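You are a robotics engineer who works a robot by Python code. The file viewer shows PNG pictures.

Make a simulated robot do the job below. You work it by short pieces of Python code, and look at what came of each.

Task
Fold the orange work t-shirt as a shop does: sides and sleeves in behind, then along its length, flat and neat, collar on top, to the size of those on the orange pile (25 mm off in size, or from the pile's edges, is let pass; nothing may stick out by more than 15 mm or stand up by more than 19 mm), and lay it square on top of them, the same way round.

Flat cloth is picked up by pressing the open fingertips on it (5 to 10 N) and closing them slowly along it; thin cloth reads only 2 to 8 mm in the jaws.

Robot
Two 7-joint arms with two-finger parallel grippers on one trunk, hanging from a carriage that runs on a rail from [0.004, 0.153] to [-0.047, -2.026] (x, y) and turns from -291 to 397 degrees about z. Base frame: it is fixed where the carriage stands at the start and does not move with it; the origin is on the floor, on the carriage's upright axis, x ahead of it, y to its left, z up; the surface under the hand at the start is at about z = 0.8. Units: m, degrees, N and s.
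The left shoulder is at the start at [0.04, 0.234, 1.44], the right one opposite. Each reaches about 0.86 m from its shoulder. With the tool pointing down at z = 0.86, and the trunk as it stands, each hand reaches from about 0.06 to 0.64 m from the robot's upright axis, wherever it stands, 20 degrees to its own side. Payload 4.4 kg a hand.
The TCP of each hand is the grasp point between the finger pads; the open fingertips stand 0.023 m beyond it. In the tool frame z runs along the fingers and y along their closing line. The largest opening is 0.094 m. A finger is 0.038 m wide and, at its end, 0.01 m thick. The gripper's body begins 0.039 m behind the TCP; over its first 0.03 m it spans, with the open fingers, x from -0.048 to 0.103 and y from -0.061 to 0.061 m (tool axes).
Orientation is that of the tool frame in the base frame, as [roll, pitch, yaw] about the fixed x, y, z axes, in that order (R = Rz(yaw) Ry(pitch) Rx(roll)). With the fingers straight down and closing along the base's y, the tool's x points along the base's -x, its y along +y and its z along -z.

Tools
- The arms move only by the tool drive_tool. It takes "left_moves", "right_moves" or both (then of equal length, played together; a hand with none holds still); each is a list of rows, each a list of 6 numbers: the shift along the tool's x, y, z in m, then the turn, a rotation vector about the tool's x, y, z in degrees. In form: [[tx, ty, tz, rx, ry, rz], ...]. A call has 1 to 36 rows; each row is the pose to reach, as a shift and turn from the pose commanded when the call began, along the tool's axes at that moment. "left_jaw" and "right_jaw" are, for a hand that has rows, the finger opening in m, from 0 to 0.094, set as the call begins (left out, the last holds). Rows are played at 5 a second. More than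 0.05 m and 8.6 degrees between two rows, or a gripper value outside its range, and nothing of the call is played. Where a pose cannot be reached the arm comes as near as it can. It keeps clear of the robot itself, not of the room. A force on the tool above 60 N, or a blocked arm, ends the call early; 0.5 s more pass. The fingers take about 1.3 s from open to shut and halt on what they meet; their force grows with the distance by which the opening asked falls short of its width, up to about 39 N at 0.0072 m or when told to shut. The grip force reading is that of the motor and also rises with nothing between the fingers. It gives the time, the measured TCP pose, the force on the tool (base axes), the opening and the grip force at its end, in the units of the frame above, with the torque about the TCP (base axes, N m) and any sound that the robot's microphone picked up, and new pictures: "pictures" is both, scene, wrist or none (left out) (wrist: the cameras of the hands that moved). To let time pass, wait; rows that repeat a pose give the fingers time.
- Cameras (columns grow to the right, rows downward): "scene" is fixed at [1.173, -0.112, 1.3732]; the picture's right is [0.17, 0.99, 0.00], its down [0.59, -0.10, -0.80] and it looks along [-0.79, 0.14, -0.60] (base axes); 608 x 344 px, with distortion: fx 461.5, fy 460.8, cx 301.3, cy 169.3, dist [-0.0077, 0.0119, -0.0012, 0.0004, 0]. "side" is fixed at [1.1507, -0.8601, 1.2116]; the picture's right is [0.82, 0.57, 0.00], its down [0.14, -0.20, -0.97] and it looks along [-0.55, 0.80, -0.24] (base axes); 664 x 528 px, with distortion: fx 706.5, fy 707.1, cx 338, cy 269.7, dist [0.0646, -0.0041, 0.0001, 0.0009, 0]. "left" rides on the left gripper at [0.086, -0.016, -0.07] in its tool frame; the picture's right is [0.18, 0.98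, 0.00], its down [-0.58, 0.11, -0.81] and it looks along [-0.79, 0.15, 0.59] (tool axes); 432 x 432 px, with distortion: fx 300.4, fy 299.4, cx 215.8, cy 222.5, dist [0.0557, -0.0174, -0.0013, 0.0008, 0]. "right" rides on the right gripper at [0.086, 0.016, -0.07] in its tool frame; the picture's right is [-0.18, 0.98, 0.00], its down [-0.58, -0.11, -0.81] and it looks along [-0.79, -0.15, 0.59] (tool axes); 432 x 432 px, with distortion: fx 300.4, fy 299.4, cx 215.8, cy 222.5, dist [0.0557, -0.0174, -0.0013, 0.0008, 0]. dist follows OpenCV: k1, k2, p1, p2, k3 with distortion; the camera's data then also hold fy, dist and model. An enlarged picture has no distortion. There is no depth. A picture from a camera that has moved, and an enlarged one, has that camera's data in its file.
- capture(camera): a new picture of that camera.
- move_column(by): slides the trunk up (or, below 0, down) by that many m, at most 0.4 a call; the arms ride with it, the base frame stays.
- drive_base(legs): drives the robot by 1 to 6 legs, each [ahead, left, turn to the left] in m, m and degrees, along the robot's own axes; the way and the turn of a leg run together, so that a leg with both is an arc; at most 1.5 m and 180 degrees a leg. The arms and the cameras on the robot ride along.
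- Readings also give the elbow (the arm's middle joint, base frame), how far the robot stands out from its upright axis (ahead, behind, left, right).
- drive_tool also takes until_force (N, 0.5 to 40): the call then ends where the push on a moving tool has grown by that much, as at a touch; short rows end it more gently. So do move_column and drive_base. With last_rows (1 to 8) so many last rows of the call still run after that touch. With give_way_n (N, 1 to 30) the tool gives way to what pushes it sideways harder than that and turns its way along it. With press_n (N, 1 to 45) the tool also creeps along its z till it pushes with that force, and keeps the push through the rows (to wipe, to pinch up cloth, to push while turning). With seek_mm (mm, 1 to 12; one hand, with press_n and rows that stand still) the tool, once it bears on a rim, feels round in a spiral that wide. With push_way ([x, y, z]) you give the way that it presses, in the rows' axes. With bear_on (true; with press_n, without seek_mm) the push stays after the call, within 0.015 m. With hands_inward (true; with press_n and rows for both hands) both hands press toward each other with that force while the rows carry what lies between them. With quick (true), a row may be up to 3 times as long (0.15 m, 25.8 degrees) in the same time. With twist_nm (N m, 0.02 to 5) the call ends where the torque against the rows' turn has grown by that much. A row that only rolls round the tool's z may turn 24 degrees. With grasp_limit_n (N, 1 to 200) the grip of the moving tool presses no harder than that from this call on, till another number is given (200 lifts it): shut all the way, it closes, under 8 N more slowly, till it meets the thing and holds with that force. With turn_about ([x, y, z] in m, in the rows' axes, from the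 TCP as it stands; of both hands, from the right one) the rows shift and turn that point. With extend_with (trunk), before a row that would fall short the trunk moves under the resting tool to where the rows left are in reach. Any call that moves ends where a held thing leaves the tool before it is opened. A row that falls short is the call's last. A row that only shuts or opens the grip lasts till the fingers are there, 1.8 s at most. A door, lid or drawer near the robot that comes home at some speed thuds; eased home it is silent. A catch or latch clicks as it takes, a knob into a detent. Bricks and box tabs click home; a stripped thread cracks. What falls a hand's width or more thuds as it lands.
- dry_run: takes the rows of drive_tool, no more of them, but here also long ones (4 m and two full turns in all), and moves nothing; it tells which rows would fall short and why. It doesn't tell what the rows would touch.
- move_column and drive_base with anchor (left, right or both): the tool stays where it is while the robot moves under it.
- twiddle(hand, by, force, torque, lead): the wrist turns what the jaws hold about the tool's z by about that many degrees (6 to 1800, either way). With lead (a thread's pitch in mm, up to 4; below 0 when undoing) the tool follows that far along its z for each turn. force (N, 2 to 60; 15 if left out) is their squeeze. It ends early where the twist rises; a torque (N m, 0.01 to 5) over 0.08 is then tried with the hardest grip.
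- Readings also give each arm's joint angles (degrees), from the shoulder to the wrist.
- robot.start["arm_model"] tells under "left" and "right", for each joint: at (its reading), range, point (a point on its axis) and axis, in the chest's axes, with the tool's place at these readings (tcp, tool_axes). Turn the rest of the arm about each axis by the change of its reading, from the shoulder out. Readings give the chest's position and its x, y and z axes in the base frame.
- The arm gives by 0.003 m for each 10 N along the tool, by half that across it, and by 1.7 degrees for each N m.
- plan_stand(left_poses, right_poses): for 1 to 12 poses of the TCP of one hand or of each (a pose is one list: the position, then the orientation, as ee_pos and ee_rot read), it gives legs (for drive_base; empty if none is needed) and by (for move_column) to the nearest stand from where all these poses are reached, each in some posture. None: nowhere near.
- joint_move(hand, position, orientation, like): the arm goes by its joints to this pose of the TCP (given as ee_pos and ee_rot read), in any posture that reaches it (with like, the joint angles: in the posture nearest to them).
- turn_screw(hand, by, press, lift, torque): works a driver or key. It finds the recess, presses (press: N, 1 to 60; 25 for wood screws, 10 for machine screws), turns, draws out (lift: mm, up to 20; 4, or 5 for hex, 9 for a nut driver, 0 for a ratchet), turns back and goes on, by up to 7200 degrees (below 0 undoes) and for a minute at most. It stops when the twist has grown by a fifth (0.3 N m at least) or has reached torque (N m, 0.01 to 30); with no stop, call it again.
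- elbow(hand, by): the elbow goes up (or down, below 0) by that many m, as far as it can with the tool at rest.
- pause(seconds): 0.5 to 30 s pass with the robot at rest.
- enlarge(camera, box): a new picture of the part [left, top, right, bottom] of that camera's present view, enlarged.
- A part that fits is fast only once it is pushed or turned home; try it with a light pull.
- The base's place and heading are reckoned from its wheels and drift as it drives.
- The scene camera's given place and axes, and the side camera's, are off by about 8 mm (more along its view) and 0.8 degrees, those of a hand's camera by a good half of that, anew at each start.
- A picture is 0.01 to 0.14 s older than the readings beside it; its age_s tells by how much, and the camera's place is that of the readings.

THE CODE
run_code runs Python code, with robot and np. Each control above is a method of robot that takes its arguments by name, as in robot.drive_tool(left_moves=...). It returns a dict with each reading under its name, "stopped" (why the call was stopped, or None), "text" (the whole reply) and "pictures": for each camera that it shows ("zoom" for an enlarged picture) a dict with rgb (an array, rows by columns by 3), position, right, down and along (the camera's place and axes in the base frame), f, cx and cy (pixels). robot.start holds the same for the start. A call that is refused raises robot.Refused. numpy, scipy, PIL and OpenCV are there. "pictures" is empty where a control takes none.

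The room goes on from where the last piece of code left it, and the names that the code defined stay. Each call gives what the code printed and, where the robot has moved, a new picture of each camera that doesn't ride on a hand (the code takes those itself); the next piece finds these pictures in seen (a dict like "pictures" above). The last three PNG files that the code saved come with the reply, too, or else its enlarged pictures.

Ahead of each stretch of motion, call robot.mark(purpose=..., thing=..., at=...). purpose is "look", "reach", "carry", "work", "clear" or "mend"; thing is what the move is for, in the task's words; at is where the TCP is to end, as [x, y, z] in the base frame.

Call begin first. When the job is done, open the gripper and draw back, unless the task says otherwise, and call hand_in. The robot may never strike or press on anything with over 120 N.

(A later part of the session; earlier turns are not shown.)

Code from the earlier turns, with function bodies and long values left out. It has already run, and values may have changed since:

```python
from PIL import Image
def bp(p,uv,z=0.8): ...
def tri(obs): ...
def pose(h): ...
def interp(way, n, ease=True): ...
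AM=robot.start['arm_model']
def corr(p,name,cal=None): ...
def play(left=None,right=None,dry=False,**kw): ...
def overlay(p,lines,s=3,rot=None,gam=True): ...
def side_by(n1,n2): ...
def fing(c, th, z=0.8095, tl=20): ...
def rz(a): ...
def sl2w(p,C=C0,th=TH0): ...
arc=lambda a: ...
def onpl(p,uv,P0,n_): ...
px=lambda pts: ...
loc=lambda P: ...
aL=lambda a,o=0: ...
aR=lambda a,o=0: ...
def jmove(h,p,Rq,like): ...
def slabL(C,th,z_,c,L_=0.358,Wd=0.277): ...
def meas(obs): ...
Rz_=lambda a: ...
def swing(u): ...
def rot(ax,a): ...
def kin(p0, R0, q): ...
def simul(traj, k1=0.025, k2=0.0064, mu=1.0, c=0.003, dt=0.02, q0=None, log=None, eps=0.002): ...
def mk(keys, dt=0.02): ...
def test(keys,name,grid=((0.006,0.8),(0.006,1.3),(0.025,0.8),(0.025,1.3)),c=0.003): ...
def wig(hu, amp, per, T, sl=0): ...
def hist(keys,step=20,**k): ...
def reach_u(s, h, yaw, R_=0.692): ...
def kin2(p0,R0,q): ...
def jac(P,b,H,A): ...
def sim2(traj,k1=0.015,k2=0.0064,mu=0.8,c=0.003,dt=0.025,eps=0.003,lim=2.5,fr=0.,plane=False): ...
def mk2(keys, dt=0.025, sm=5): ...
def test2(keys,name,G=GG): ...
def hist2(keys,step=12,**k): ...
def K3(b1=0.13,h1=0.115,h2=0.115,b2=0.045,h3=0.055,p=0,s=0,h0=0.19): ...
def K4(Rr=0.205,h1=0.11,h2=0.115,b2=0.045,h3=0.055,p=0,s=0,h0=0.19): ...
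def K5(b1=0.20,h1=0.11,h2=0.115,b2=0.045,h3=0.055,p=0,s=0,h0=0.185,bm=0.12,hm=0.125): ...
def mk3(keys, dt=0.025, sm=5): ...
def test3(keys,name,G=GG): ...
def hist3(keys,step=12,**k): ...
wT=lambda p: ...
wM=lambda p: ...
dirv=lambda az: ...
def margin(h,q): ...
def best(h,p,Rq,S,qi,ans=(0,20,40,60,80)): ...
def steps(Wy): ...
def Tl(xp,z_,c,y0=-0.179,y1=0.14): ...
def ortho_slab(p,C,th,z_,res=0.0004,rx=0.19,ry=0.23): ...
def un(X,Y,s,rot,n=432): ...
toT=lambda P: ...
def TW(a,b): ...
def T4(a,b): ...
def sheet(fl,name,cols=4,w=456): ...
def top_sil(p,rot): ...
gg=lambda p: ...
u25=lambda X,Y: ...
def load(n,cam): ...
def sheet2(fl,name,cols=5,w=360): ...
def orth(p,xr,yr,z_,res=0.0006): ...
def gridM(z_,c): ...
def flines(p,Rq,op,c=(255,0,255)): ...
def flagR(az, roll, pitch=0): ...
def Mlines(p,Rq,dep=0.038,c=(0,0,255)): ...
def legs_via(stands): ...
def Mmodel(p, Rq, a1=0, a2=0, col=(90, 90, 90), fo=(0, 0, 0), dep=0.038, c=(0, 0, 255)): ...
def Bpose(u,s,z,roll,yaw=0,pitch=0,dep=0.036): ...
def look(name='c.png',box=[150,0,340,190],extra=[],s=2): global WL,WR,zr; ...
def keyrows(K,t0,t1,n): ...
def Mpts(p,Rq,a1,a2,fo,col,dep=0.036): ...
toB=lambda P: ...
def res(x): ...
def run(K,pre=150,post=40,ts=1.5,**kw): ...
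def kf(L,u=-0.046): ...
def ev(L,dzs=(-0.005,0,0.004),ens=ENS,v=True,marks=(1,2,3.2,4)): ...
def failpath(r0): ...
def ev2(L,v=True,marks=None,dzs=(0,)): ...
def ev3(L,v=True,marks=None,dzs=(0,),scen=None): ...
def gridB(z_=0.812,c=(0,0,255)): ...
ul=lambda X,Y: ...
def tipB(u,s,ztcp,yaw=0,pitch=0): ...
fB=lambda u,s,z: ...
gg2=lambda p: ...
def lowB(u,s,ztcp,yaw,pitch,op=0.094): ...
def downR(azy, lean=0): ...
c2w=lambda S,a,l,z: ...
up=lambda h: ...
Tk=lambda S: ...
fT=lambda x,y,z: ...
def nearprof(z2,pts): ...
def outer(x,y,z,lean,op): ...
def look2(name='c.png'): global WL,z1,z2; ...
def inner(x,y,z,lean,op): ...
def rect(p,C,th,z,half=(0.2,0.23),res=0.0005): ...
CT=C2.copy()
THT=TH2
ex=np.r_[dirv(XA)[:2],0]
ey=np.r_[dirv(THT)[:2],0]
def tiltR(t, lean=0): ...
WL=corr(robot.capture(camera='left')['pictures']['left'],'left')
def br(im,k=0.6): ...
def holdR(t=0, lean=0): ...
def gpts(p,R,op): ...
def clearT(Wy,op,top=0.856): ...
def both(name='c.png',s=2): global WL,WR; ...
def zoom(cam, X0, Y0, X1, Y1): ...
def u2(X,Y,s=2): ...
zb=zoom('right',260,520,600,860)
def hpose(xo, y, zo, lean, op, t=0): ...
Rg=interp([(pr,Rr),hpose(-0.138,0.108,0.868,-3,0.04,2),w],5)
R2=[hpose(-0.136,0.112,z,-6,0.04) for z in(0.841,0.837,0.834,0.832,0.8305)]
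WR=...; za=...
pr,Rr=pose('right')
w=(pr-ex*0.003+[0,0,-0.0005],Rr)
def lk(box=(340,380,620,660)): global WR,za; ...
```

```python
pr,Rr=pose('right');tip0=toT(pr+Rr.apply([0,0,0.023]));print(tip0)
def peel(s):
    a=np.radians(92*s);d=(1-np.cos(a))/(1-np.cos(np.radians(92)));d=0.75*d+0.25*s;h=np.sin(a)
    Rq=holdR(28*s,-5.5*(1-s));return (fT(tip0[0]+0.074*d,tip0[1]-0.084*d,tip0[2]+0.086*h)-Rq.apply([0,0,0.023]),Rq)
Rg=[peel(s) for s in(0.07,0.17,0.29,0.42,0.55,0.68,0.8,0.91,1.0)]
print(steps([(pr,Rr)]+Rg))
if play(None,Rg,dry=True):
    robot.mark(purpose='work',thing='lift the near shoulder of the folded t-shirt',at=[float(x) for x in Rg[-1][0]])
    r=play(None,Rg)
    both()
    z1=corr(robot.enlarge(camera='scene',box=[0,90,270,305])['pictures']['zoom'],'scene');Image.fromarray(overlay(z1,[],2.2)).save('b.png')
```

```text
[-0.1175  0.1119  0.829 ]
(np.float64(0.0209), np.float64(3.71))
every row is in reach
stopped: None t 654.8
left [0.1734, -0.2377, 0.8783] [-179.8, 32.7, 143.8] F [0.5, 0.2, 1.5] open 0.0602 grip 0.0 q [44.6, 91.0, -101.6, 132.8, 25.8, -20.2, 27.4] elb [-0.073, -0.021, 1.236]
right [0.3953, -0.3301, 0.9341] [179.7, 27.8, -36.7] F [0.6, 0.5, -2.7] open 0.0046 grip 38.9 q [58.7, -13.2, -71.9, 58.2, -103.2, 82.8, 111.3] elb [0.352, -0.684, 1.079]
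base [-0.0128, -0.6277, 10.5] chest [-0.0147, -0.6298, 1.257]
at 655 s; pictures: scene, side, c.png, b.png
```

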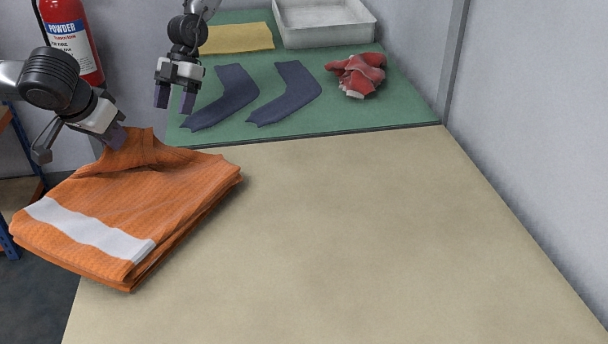

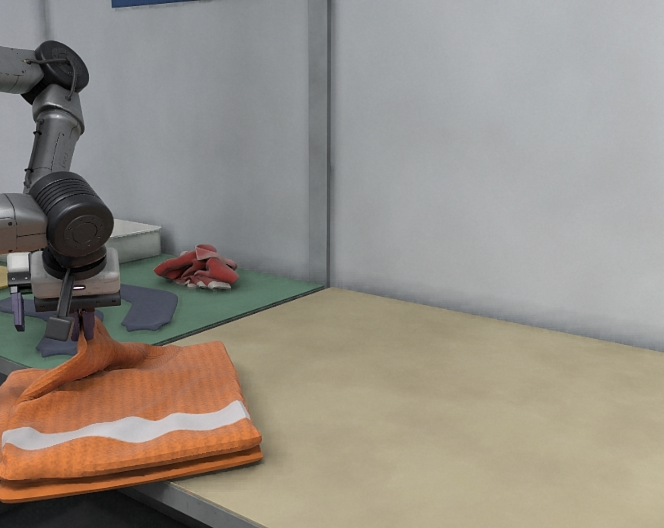

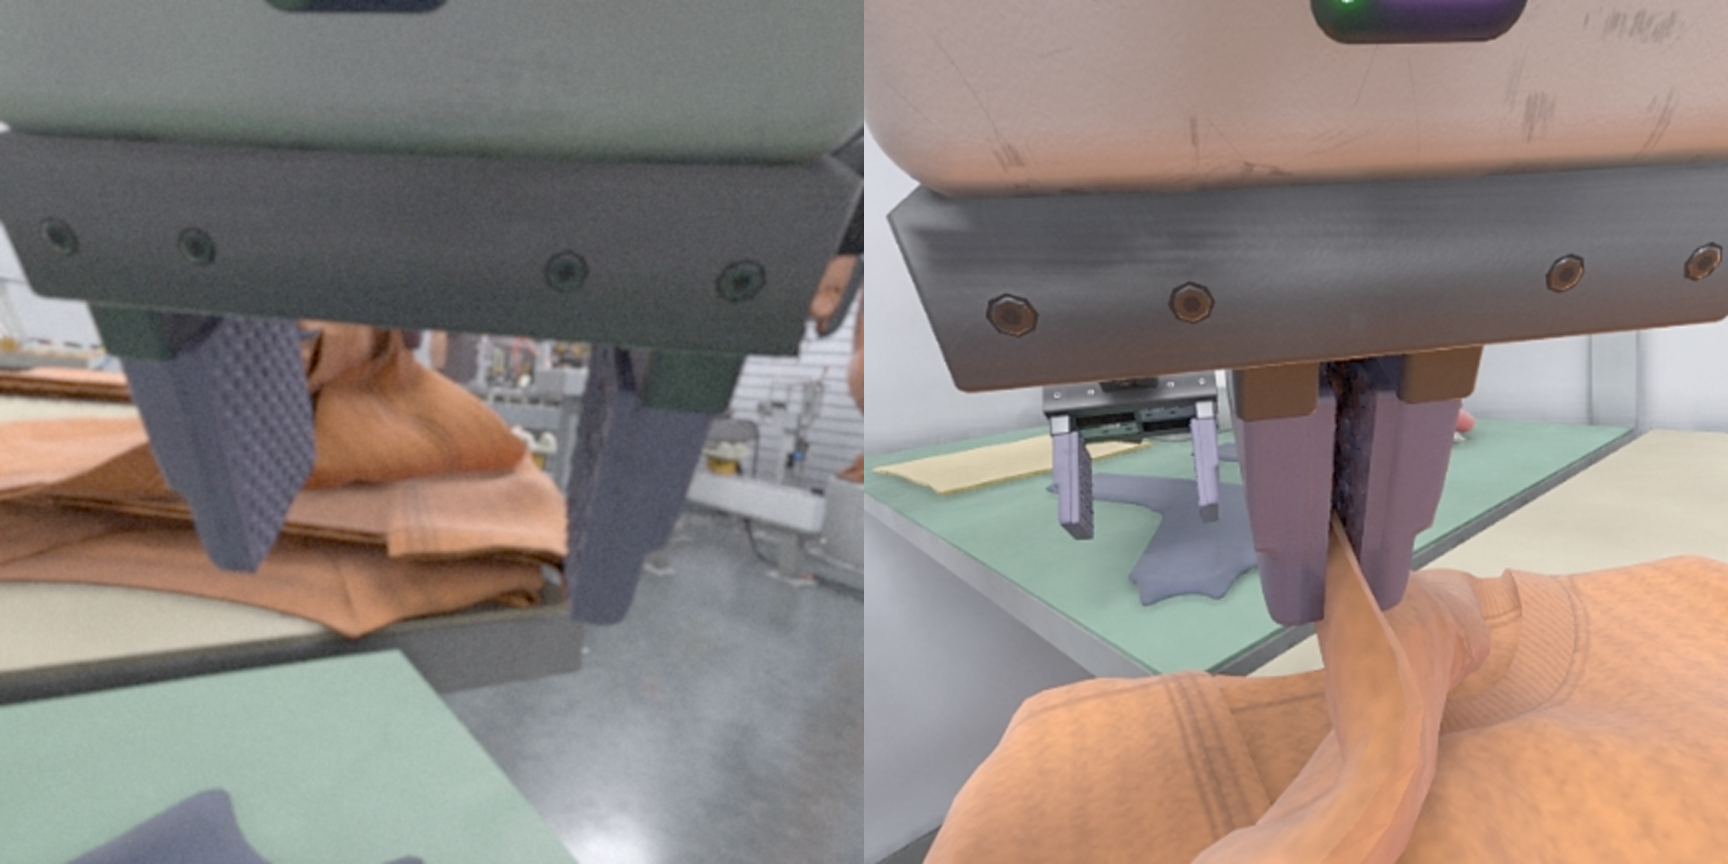

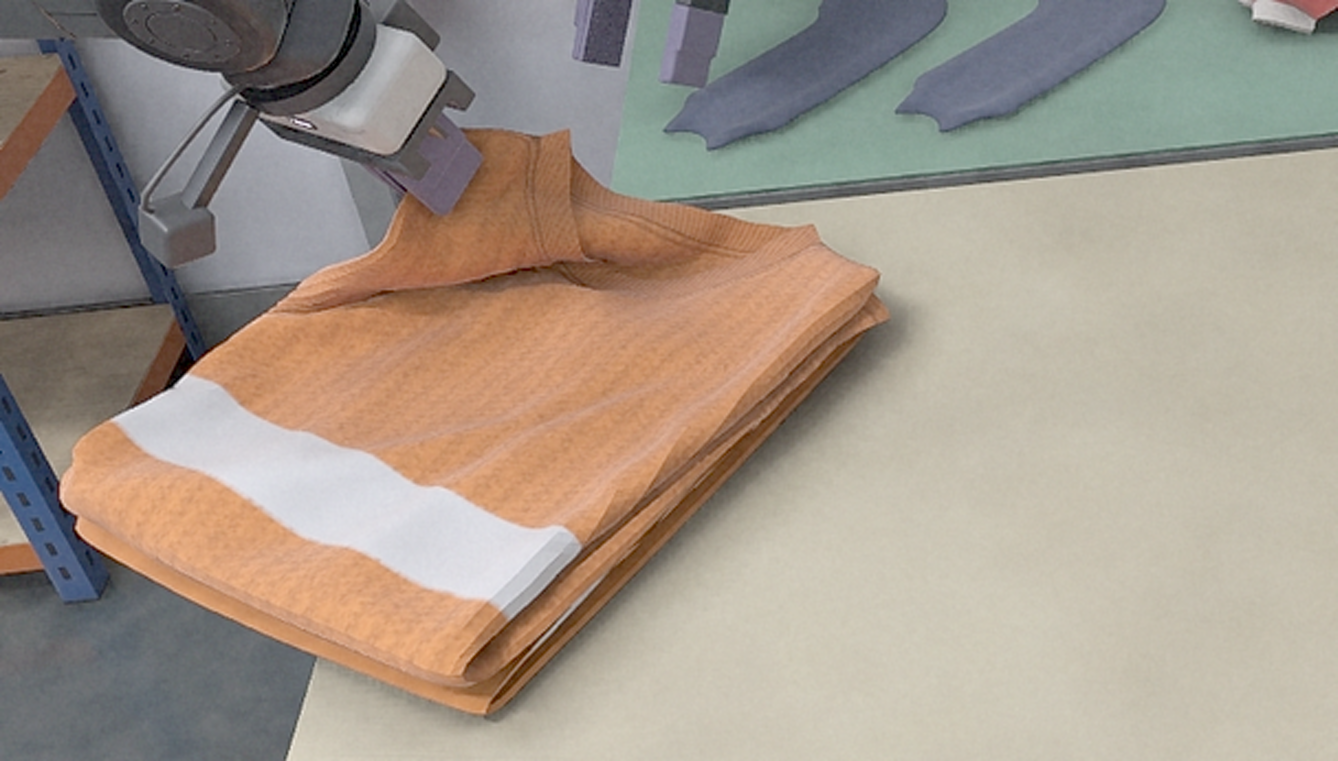

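```python
za=zoom('left',290,380,580,670);zb=zoom('right',60,480,444,864)
Image.fromarray(np.hstack([br(overlay(za,[],2,2),0.75),overlay(zb,[],2,2)])).save('a.png')
Xq,er=tri([(WL,u2(389,553)),(WR,u2(1212-864,675))]);print(toT(Xq),er)
for b in((1245,765),(1272,805),(1040,695),(950,815)): print(b,toT(bp(WR,u2(b[0]-864,b[1])[None],0.826)[0]))
for a in((392,484),(320,488),(450,476),(515,468),(200,525),(60,505)): print(a,toT(bp(WL,u2(*a)[None],0.828)[0]))
```

```text
[-0.0714  0.1409  0.8223] [array([3.3, 0.9]), array([ 3.1, -1.4])]
(1245, 765) [-0.06    0.0831  0.826 ]
(1272, 805) [-0.0538  0.0653  0.826 ]
(1040, 695) [-0.1347  0.1442  0.826 ]
(950, 815) [-0.1461  0.0885  0.826 ]
(392, 484) [-0.051   0.0358  0.828 ]
(320, 488) [-0.0208  0.0696  0.828 ]
(450, 476) [-0.0776 -0.014   0.828 ]
(515, 468) [-0.1175 -0.0839  0.828 ]
(200, 525) [-0.006   0.1576  0.828 ]
(60, 505) [0.0519 0.1555 0.828 ]
at 655 s; pictures: a.png
```

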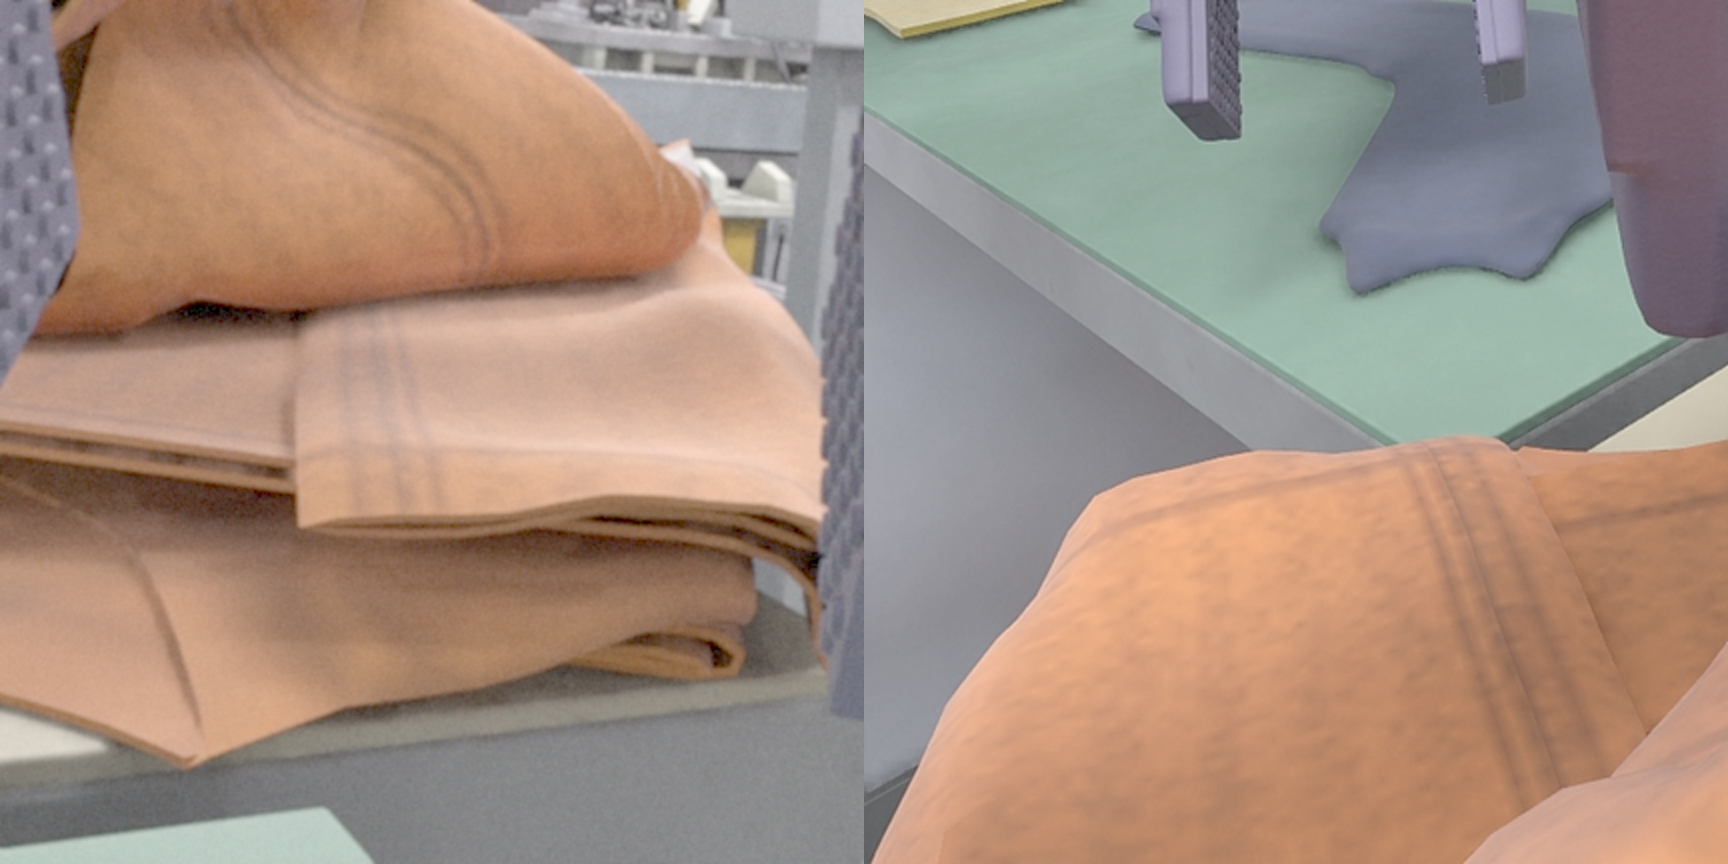

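```python
R35=tiltR(35)
def edgeP(x,y,z,Rq=R35): return (fT(x,y,z)-Rq.apply([0.019,0,0.023]),Rq)
pl,Rl=pose('left')
L=interp([(pl,Rl),edgeP(-0.092,0.15,0.85),edgeP(-0.090,0.115,0.838)],6)
L2=[edgeP(-0.090,0.114,z) for z in(0.833,0.829,0.826,0.823,0.8205)]
Ld=[edgeP(-0.090+0.05*s,0.114-0.012*s,0.823) for s in np.linspace(0.15,1,7)]
print(steps([(pl,Rl)]+L));print([round(float(np.linalg.norm(gpts(*pose('right'),0.005)[:,None]-gpts(*b,0.0)[None],axis=2).min()),3) for b in L+L2+Ld])
if play(L+L2+Ld,dry=True):
    robot.mark(purpose='reach',thing='lower side flap of the folded t-shirt',at=[float(x) for x in L2[-1][0]])
    r=play(L,left_jaw=0.0)
    r=play(L2,until_force=5)
    pl,Rl=pose('left');print(toT(pl+Rl.apply([0.019,0,0.023])))
    both()
```

```text
(np.float64(0.0293), np.float64(0.65))
[0.171, 0.148, 0.119, 0.091, 0.067, 0.051, 0.05, 0.05, 0.05, 0.051, 0.052, 0.05, 0.05, 0.047, 0.044, 0.043, 0.041, 0.039]
every row is in reach
stopped: None t 656.8
left [0.2907, -0.311, 0.8677] [179.6, 34.8, 143.5] F [1.0, 0.1, 3.1] open 0.0 grip 30.4 q [52.2, 70.6, -98.7, 126.8, 29.0, -33.2, 34.5] elb [0.037, -0.033, 1.159]
right [0.3951, -0.3299, 0.9337] [179.7, 27.8, -36.7] F [1.1, 0.8, -2.1] open 0.0046 grip 38.9 q [58.7, -13.2, -71.9, 58.2, -103.2, 82.9, 111.4] elb [0.352, -0.684, 1.079]
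base [-0.0128, -0.6276, 10.5] chest [-0.0147, -0.6296, 1.2569]
stopped: stopped in row 5 (left hand): the force on the tool changed by as much as was asked; the commanded pose now lies on the row's line, as far along as the tool got t 658.6
left [0.2923, -0.3113, 0.8538] [-179.8, 35.1, 143.3] F [-0.7, -0.2, 3.5] open 0.0 grip 30.5 q [50.9, 69.4, -98.7, 124.5, 28.3, -31.2, 34.2] elb [0.041, -0.036, 1.152]
right [0.3952, -0.33, 0.9337] [179.7, 27.8, -36.7] F [1.3, 0.8, -2.1] open 0.0046 grip 38.4 q [58.7, -13.2, -71.9, 58.2, -103.2, 82.9, 111.4] elb [0.352, -0.684, 1.079]
base [-0.0128, -0.6276, 10.5] chest [-0.0146, -0.6297, 1.2568]
[-0.0899  0.1137  0.8241]
at 659 s; pictures: scene, side, c.png
```

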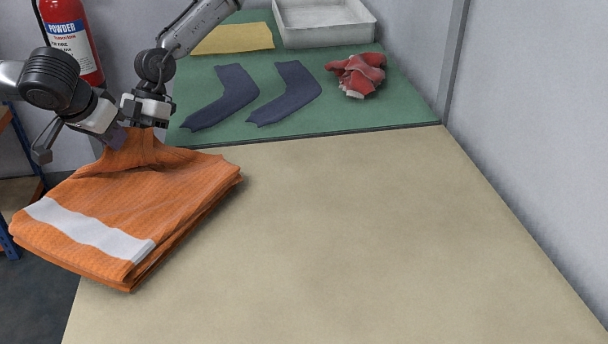

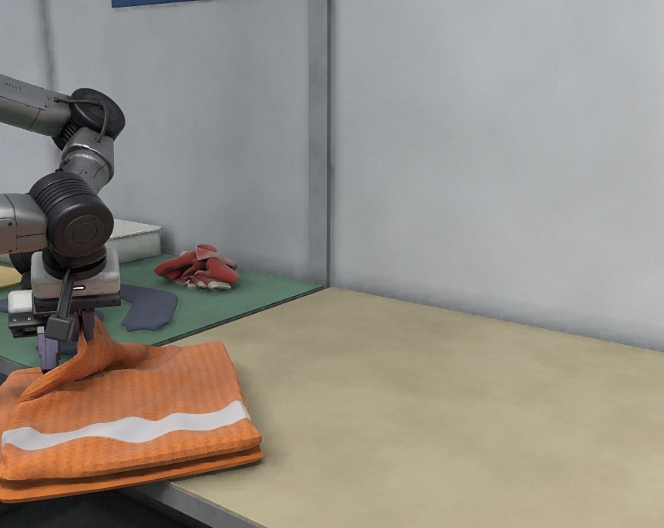

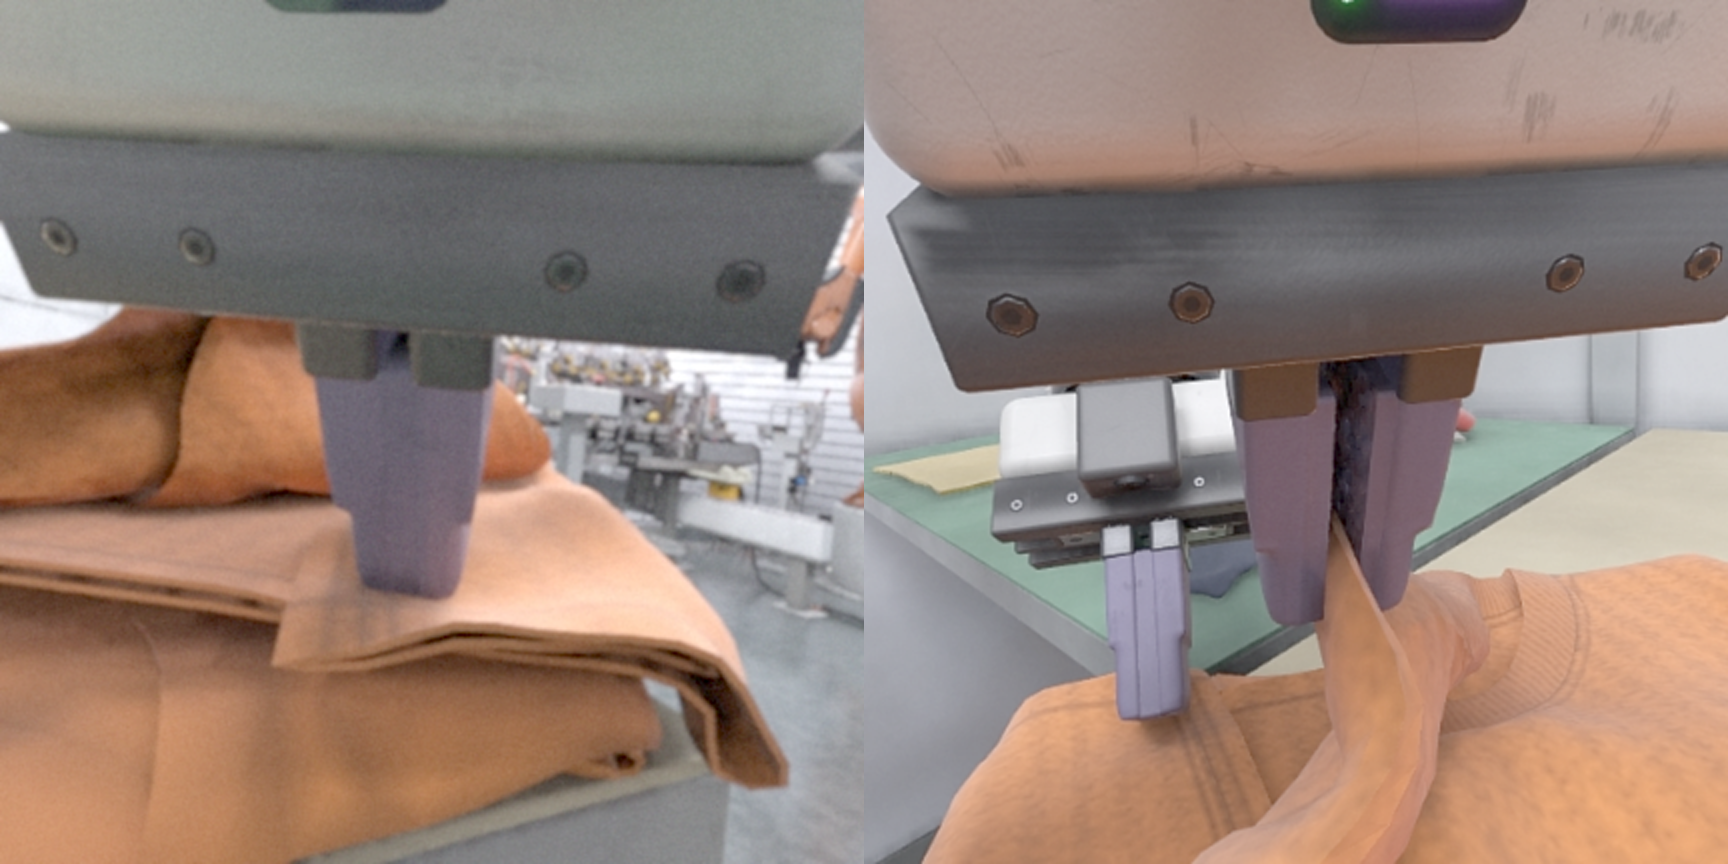

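```python
pl,Rl=pose('left');dn=[float(v) for v in Rl.inv().apply([0,0,-1])]
dd=ex*0.97-ey*0.2
L=[(pl+dd*s,Rl) for s in(0.0,0.004,0.010,0.017,0.024,0.030)]
robot.mark(purpose='work',thing='draw in the lower side flap of the t-shirt',at=[float(x) for x in pl+dd*0.05])
r=play(L,press_n=5,push_way=dn)
pl,Rl=pose('left');print(toT(pl+Rl.apply([0.019,0,0.023])))
both()
```

```text
stopped: None t 660.2
left [0.3138, -0.2922, 0.8534] [-179.7, 35.1, 143.3] F [-2.0, -2.6, 4.5] open 0.0 grip 30.1 q [54.9, 69.2, -100.5, 120.3, 36.1, -28.0, 27.9] elb [0.048, -0.035, 1.159]
right [0.3952, -0.3301, 0.9337] [179.7, 27.8, -36.7] F [1.3, 0.8, -2.0] open 0.0046 grip 38.8 q [58.7, -13.2, -71.9, 58.2, -103.2, 82.9, 111.4] elb [0.352, -0.684, 1.079]
base [-0.0128, -0.6276, 10.5] chest [-0.0147, -0.6297, 1.2569]
[-0.0618  0.1077  0.8237]
at 660 s; pictures: scene, side, c.png
```

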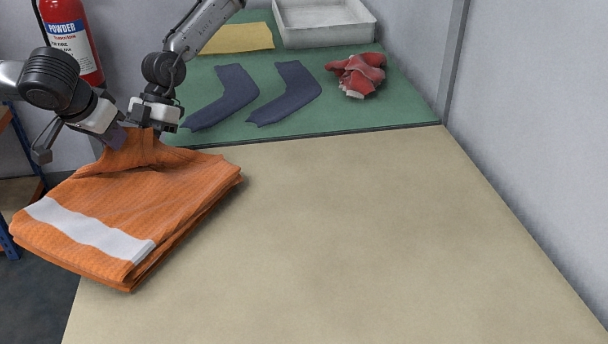

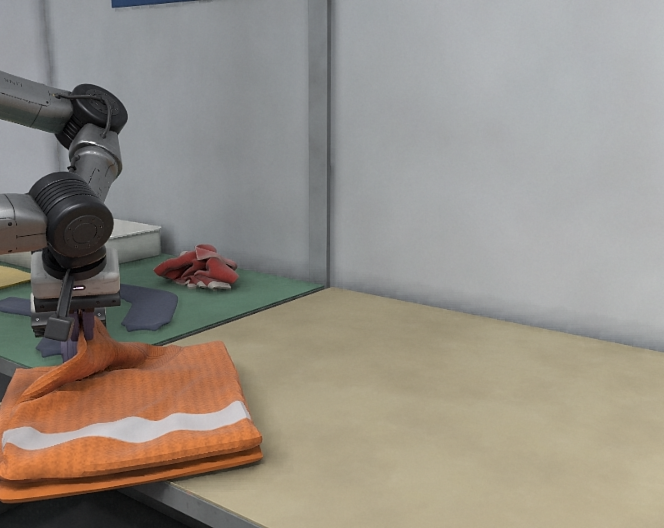

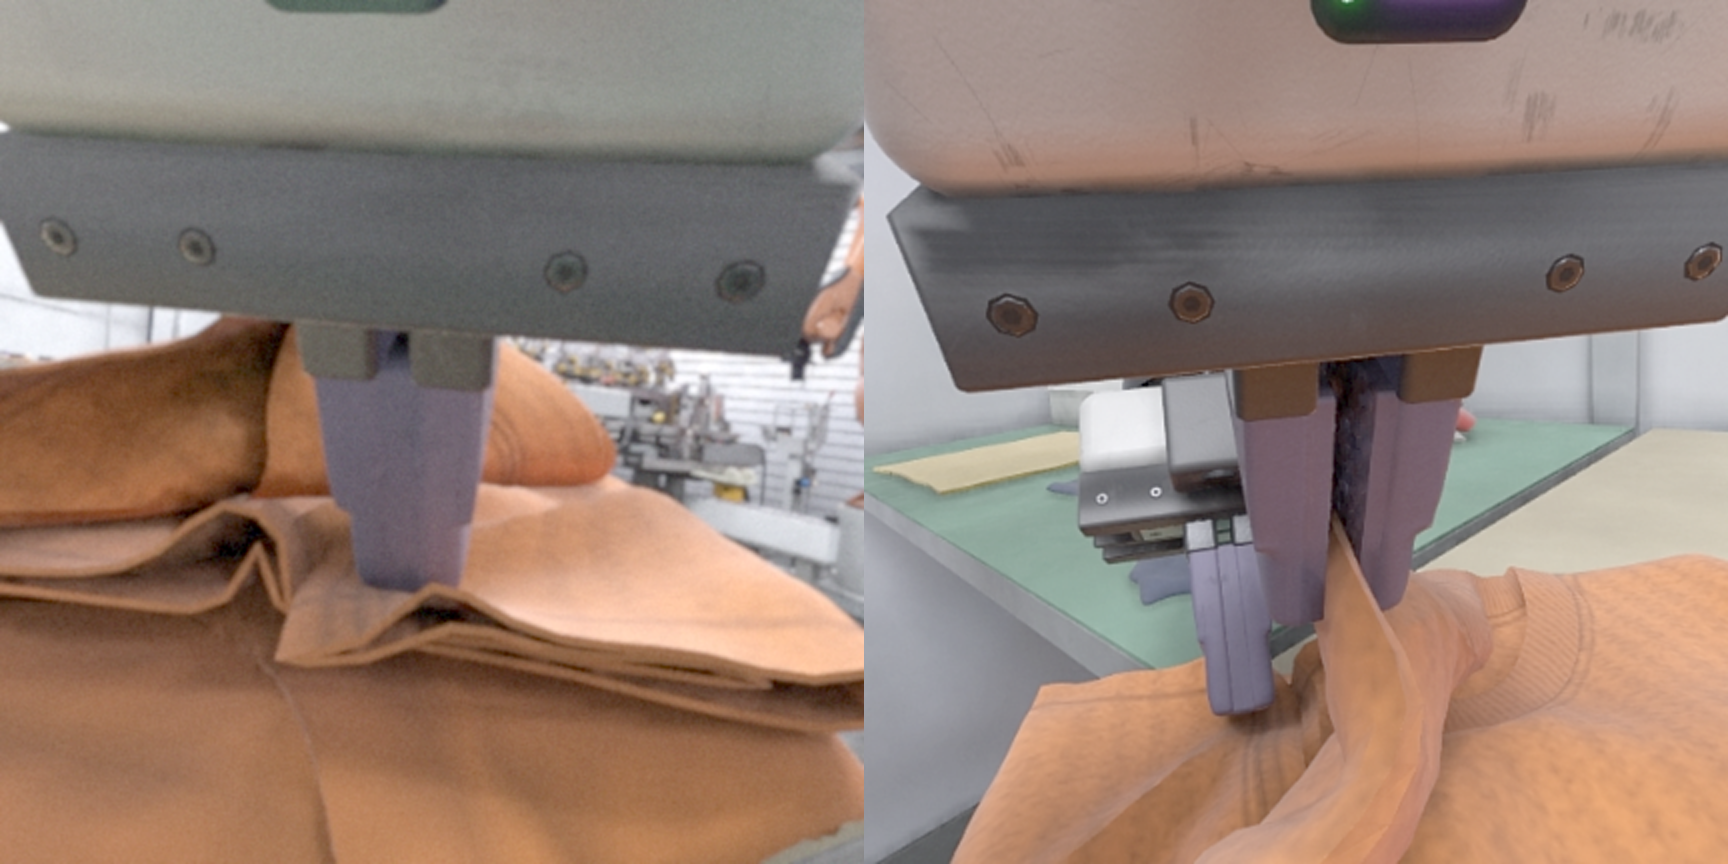

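```python
for b in((1042,686),(1000,765),(952,860)): print(b,toT(bp(WR,u2(b[0]-864,b[1])[None],0.826)[0]))
for nm,a in(('hump top',(240,497)),('hump in',(262,545)),('left foot',(200,612)),('right foot',(288,610)),('flap corner',(278,660)),('flap bump',(438,588)),('inner fold',(770,686)),('T side',(862,790))):
    print(nm,toT(onpl(WL,u2(*a),np.r_[wT((0,0.128)),0],ey)[0]))
za=zoom('left',60,380,520,840);zb=zoom('right',60,480,444,864)
Image.fromarray(np.hstack([br(overlay(za,[],2,2),0.75),overlay(zb,[],2,2)])).save('a.png')
z3=corr(robot.enlarge(camera='side',box=[0,310,130,440])['pictures']['zoom'],'side');Image.fromarray(overlay(z3,[],1.5)).save('b.png')
```

```text
(1042, 686) [-0.1356  0.15    0.826 ]
(1000, 765) [-0.1381  0.1064  0.826 ]
(952, 860) [-0.1395  0.071   0.826 ]
hump top [-0.0367  0.128   0.8436]
hump in [-0.0411  0.128   0.8366]
left foot [-0.0321  0.128   0.8248]
right foot [-0.0463  0.128   0.8271]
flap corner [-0.0456  0.128   0.8192]
flap bump [-0.0692  0.128   0.8339]
inner fold [-0.1161  0.128   0.8276]
T side [-0.1285  0.128   0.816 ]
at 660 s; pictures: a.png, b.png
```

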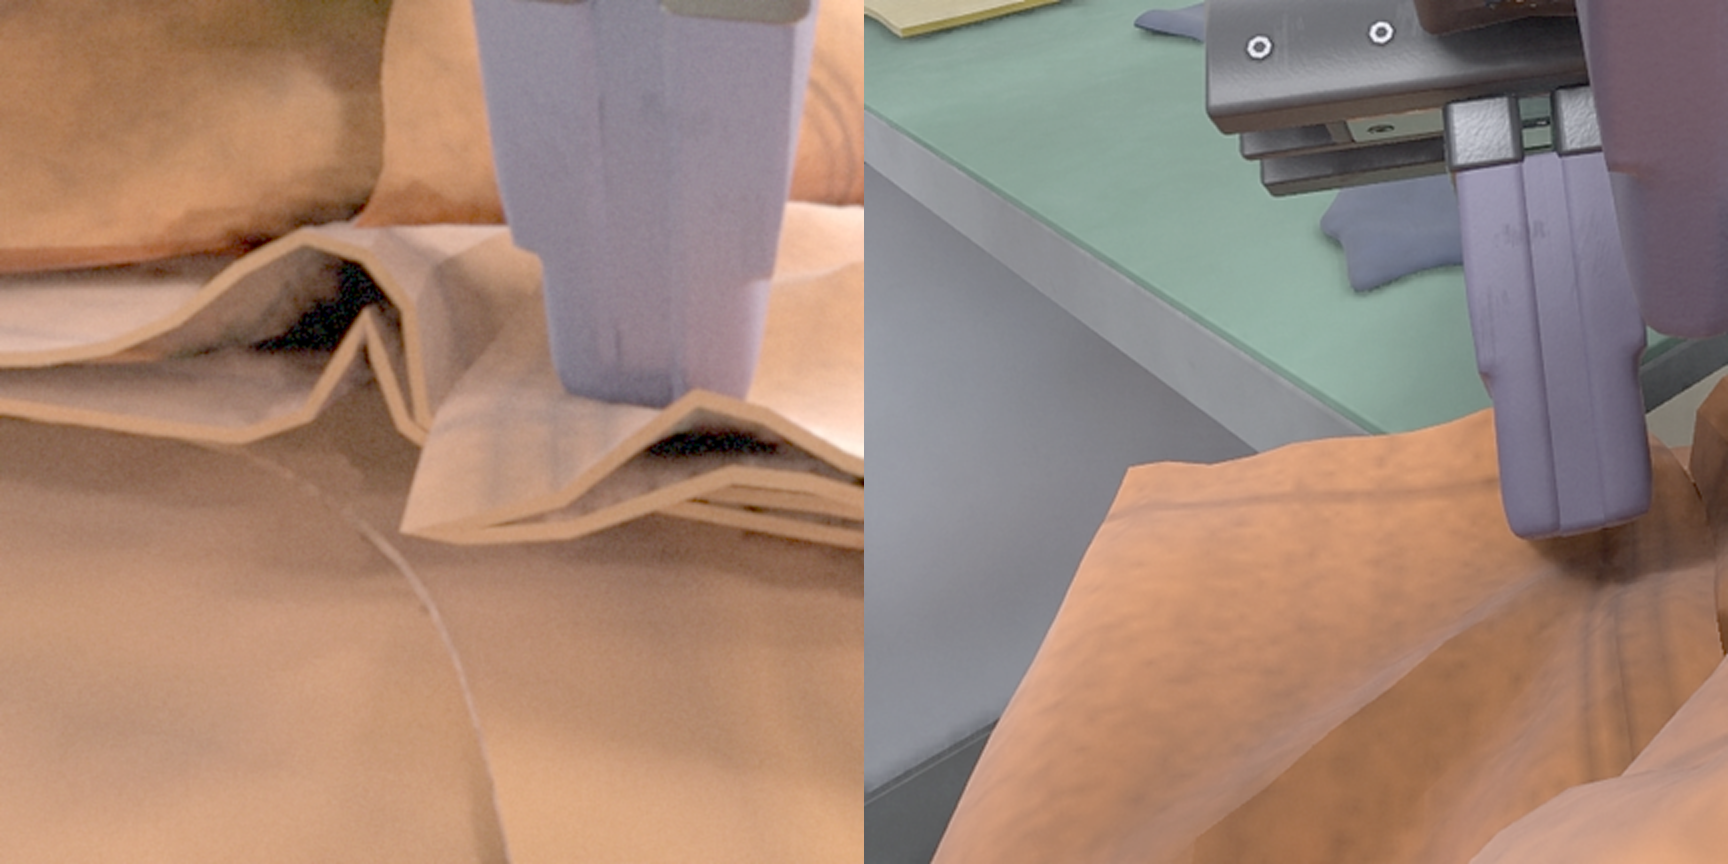

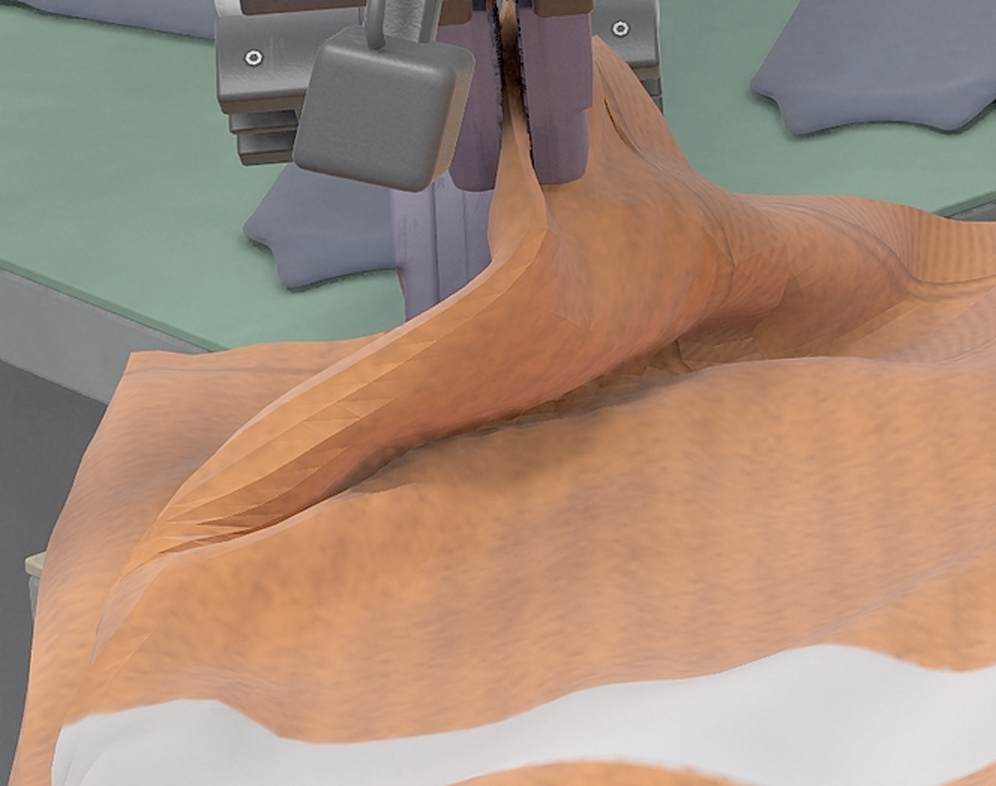

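```python
for a in((132,352),(112,400),(80,462),(50,545),(36,630),(25,700),(10,780)):
    print(a,[toT(bp(z3,(np.array([a])+.5)/1.5-.5,z)[0])[:2] for z in(0.822,0.832)])
z4=corr(robot.enlarge(camera='side',box=[0,350,150,510])['pictures']['zoom'],'side')
Image.fromarray(overlay(z4,slabL(CT,THT,0.8187,(0,255,0),Wd=0.275)+slabL(CT,THT,0.83,(0,0,255),Wd=0.275),1.8)).save('b.png')
print(toT(z4['position']))
```

```text
(132, 352) [array([-0.1414,  0.1665]), array([-0.1383,  0.1389])]
(112, 400) [array([-0.1432,  0.1353]), array([-0.1401,  0.1086])]
(80, 462) [array([-0.1468,  0.098 ]), array([-0.1436,  0.0722])]
(50, 545) [array([-0.1485,  0.0511]), array([-0.1453,  0.0265])]
(36, 630) [array([-0.147 ,  0.0061]), array([-0.1437, -0.0173])]
(25, 700) [array([-0.1456, -0.028 ]), array([-0.1425, -0.0506])]
(10, 780) [array([-0.1447, -0.0641]), array([-0.1415, -0.0858])]
[-0.0219 -0.9034  1.2102]
at 660 s; pictures: b.png
```

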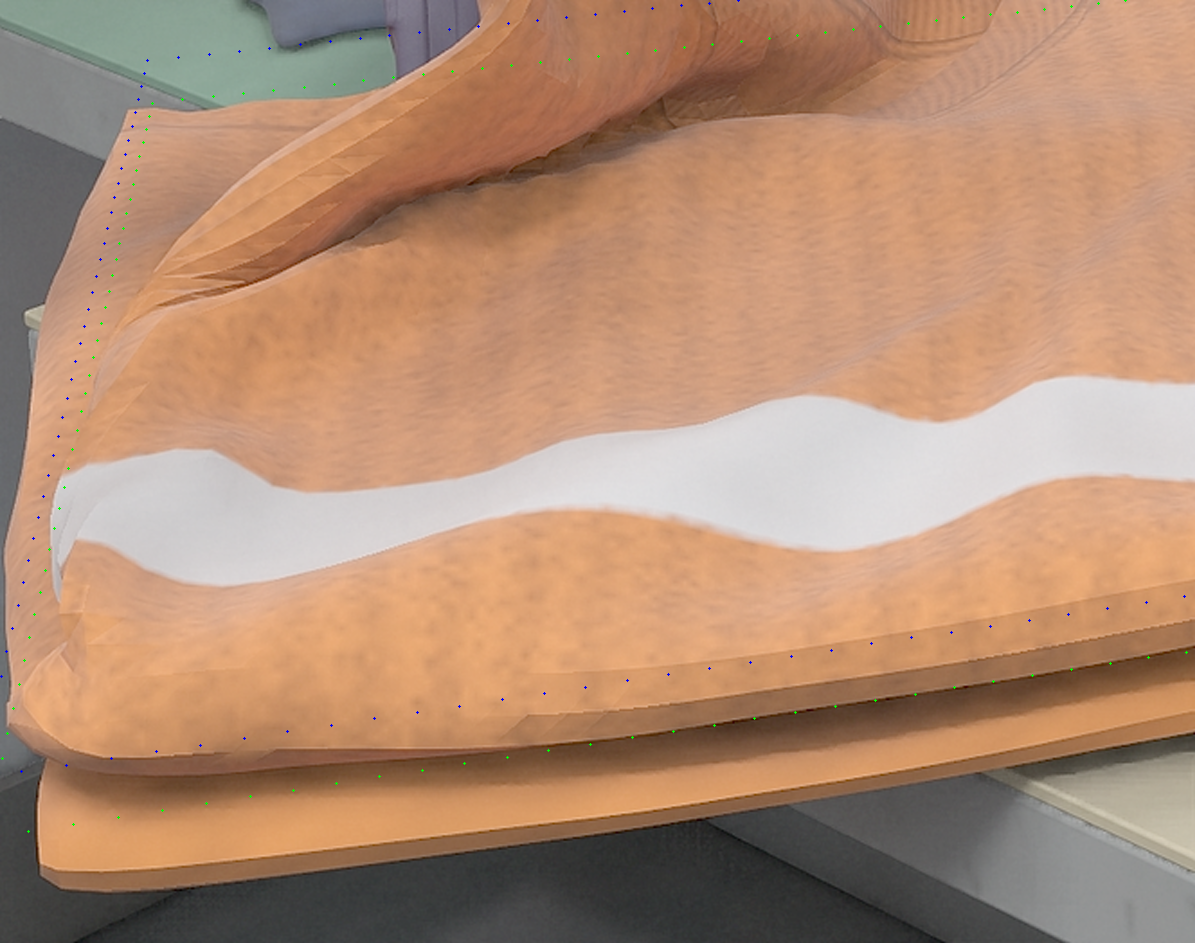

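```python
pl,Rl=pose('left')
L0=[(pl+dd*0.003,Rl),(pl+dd*0.005,Rl)]
L=[edgeP(-0.057,0.108,0.832),edgeP(-0.054,0.118,0.848),edgeP(-0.038,0.128,0.855),edgeP(-0.015,0.130,0.854),edgeP(0.004,0.127,0.845),edgeP(0.010,0.122,0.833)]
L2=[edgeP(0.010,0.120,z) for z in(0.828,0.825,0.822,0.820,0.818)]
print([round(float(np.linalg.norm(gpts(*pose('right'),0.005)[:,None]-gpts(*b,0.0)[None],axis=2).min()),3) for b in L+L2])
if play(L0+L+L2,dry=True):
    r=play(L0,press_n=5,push_way=dn)
    robot.mark(purpose='reach',thing='hem of the folded t-shirt',at=[float(x) for x in L2[-1][0]])
    r=play(L)
    both()
```

```text
[0.044, 0.056, 0.068, 0.071, 0.064, 0.058, 0.056, 0.056, 0.057, 0.057, 0.058]
every row is in reach
stopped: None t 661.2
left [0.3171, -0.2889, 0.8533] [-179.7, 35.1, 143.3] F [-1.9, -1.9, 4.8] open 0.0 grip 30.2 q [55.5, 69.2, -100.8, 119.6, 37.5, -27.5, 26.8] elb [0.049, -0.035, 1.16]
right [0.3951, -0.3303, 0.9336] [179.7, 27.8, -36.7] F [1.2, 0.8, -2.1] open 0.0046 grip 38.9 q [58.7, -13.2, -71.9, 58.2, -103.2, 82.9, 111.4] elb [0.352, -0.684, 1.079]
base [-0.0128, -0.6277, 10.5] chest [-0.0148, -0.6298, 1.2569]
stopped: None t 662.9
left [0.3456, -0.2251, 0.862] [179.9, 34.9, 143.5] F [1.3, 1.2, 0.9] open 0.0 grip 30.5 q [63.7, 71.7, -105.4, 111.3, 61.2, -21.8, 4.2] elb [0.045, -0.029, 1.185]
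right [0.3952, -0.3302, 0.9338] [179.7, 27.7, -36.7] F [1.5, 0.2, -2.1] open 0.0046 grip 38.9 q [58.7, -13.2, -71.9, 58.2, -103.2, 82.9, 111.4] elb [0.352, -0.684, 1.079]
base [-0.0128, -0.6277, 10.5] chest [-0.0147, -0.6298, 1.2569]
at 663 s; pictures: scene, side, c.png
```

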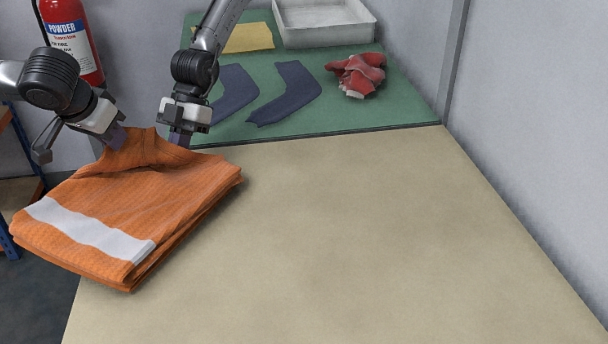

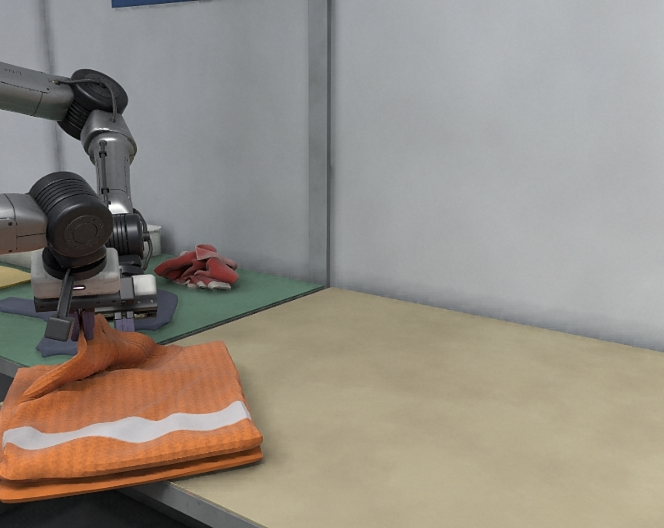

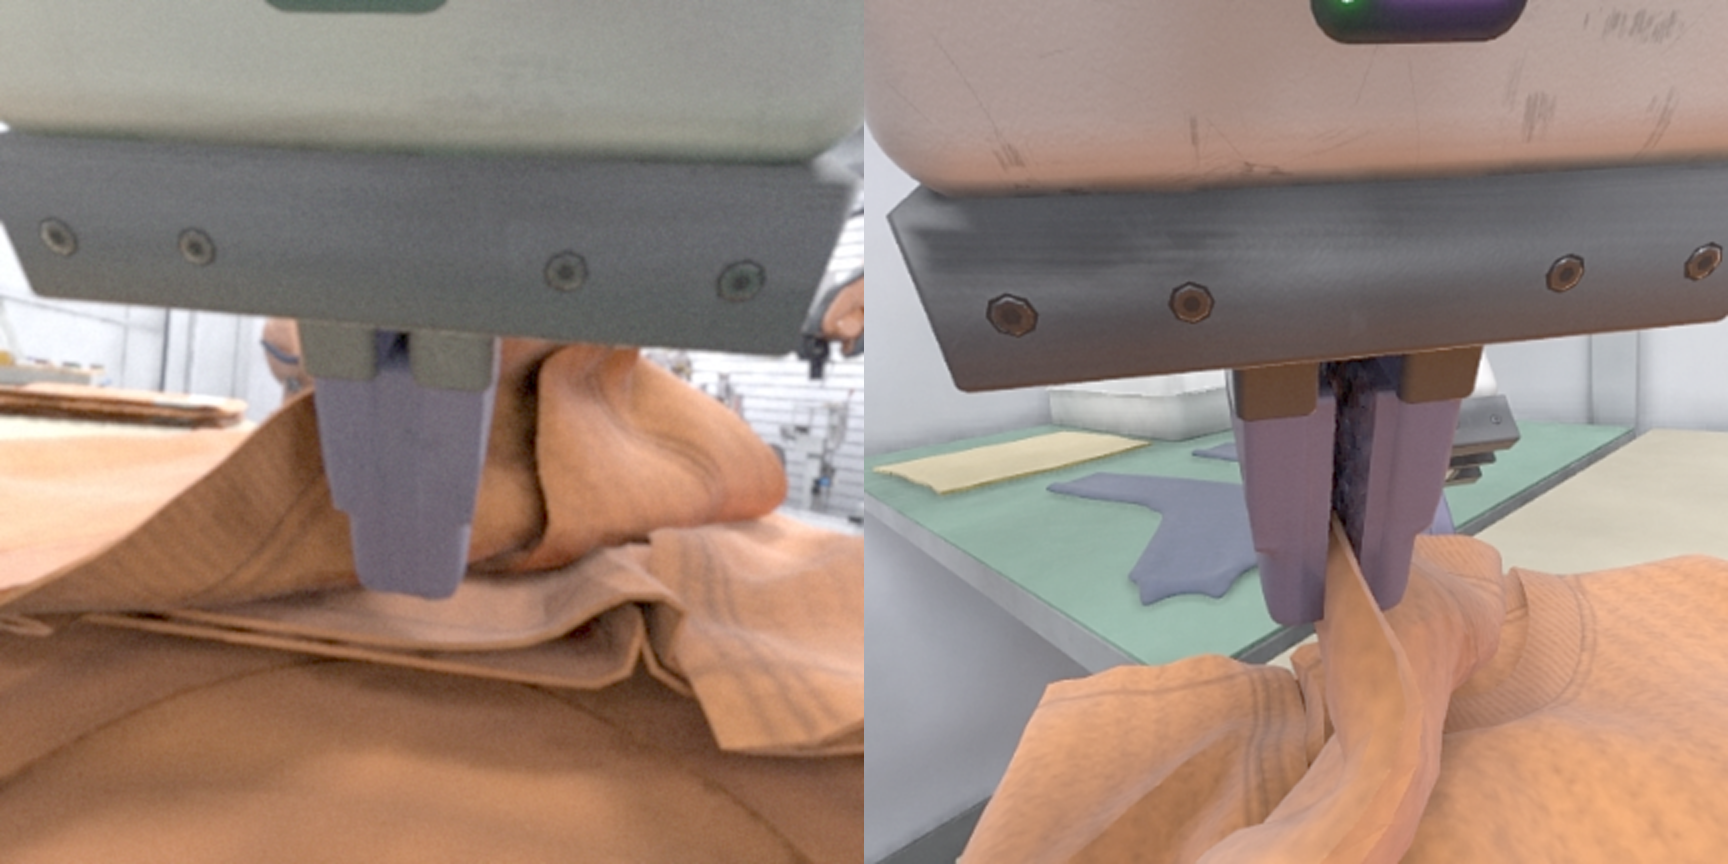

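```python
for a,z in(((400,664),0.8195),((400,641),0.823),((400,641),0.826),((200,632),0.8195),((600,686),0.8195),((470,574),0.824)): print(a,toT(bp(WL,u2(*a)[None],z)[0]))
print(toT(WL['position']))
z1a=corr(robot.enlarge(camera='scene',box=[190,140,260,210])['pictures']['zoom'],'scene')
```

```text
(400, 664) [0.0124 0.1187 0.8195]
(400, 641) [0.0132 0.1166 0.823 ]
(400, 641) [0.012  0.1238 0.826 ]
(200, 632) [0.0536 0.1184 0.8195]
(600, 686) [-0.0255  0.1137  0.8195]
(470, 574) [0.0037 0.0683 0.824 ]
[-0.0058  0.2318  0.8711]
at 663 s; pictures: 1075_zoom.png
```

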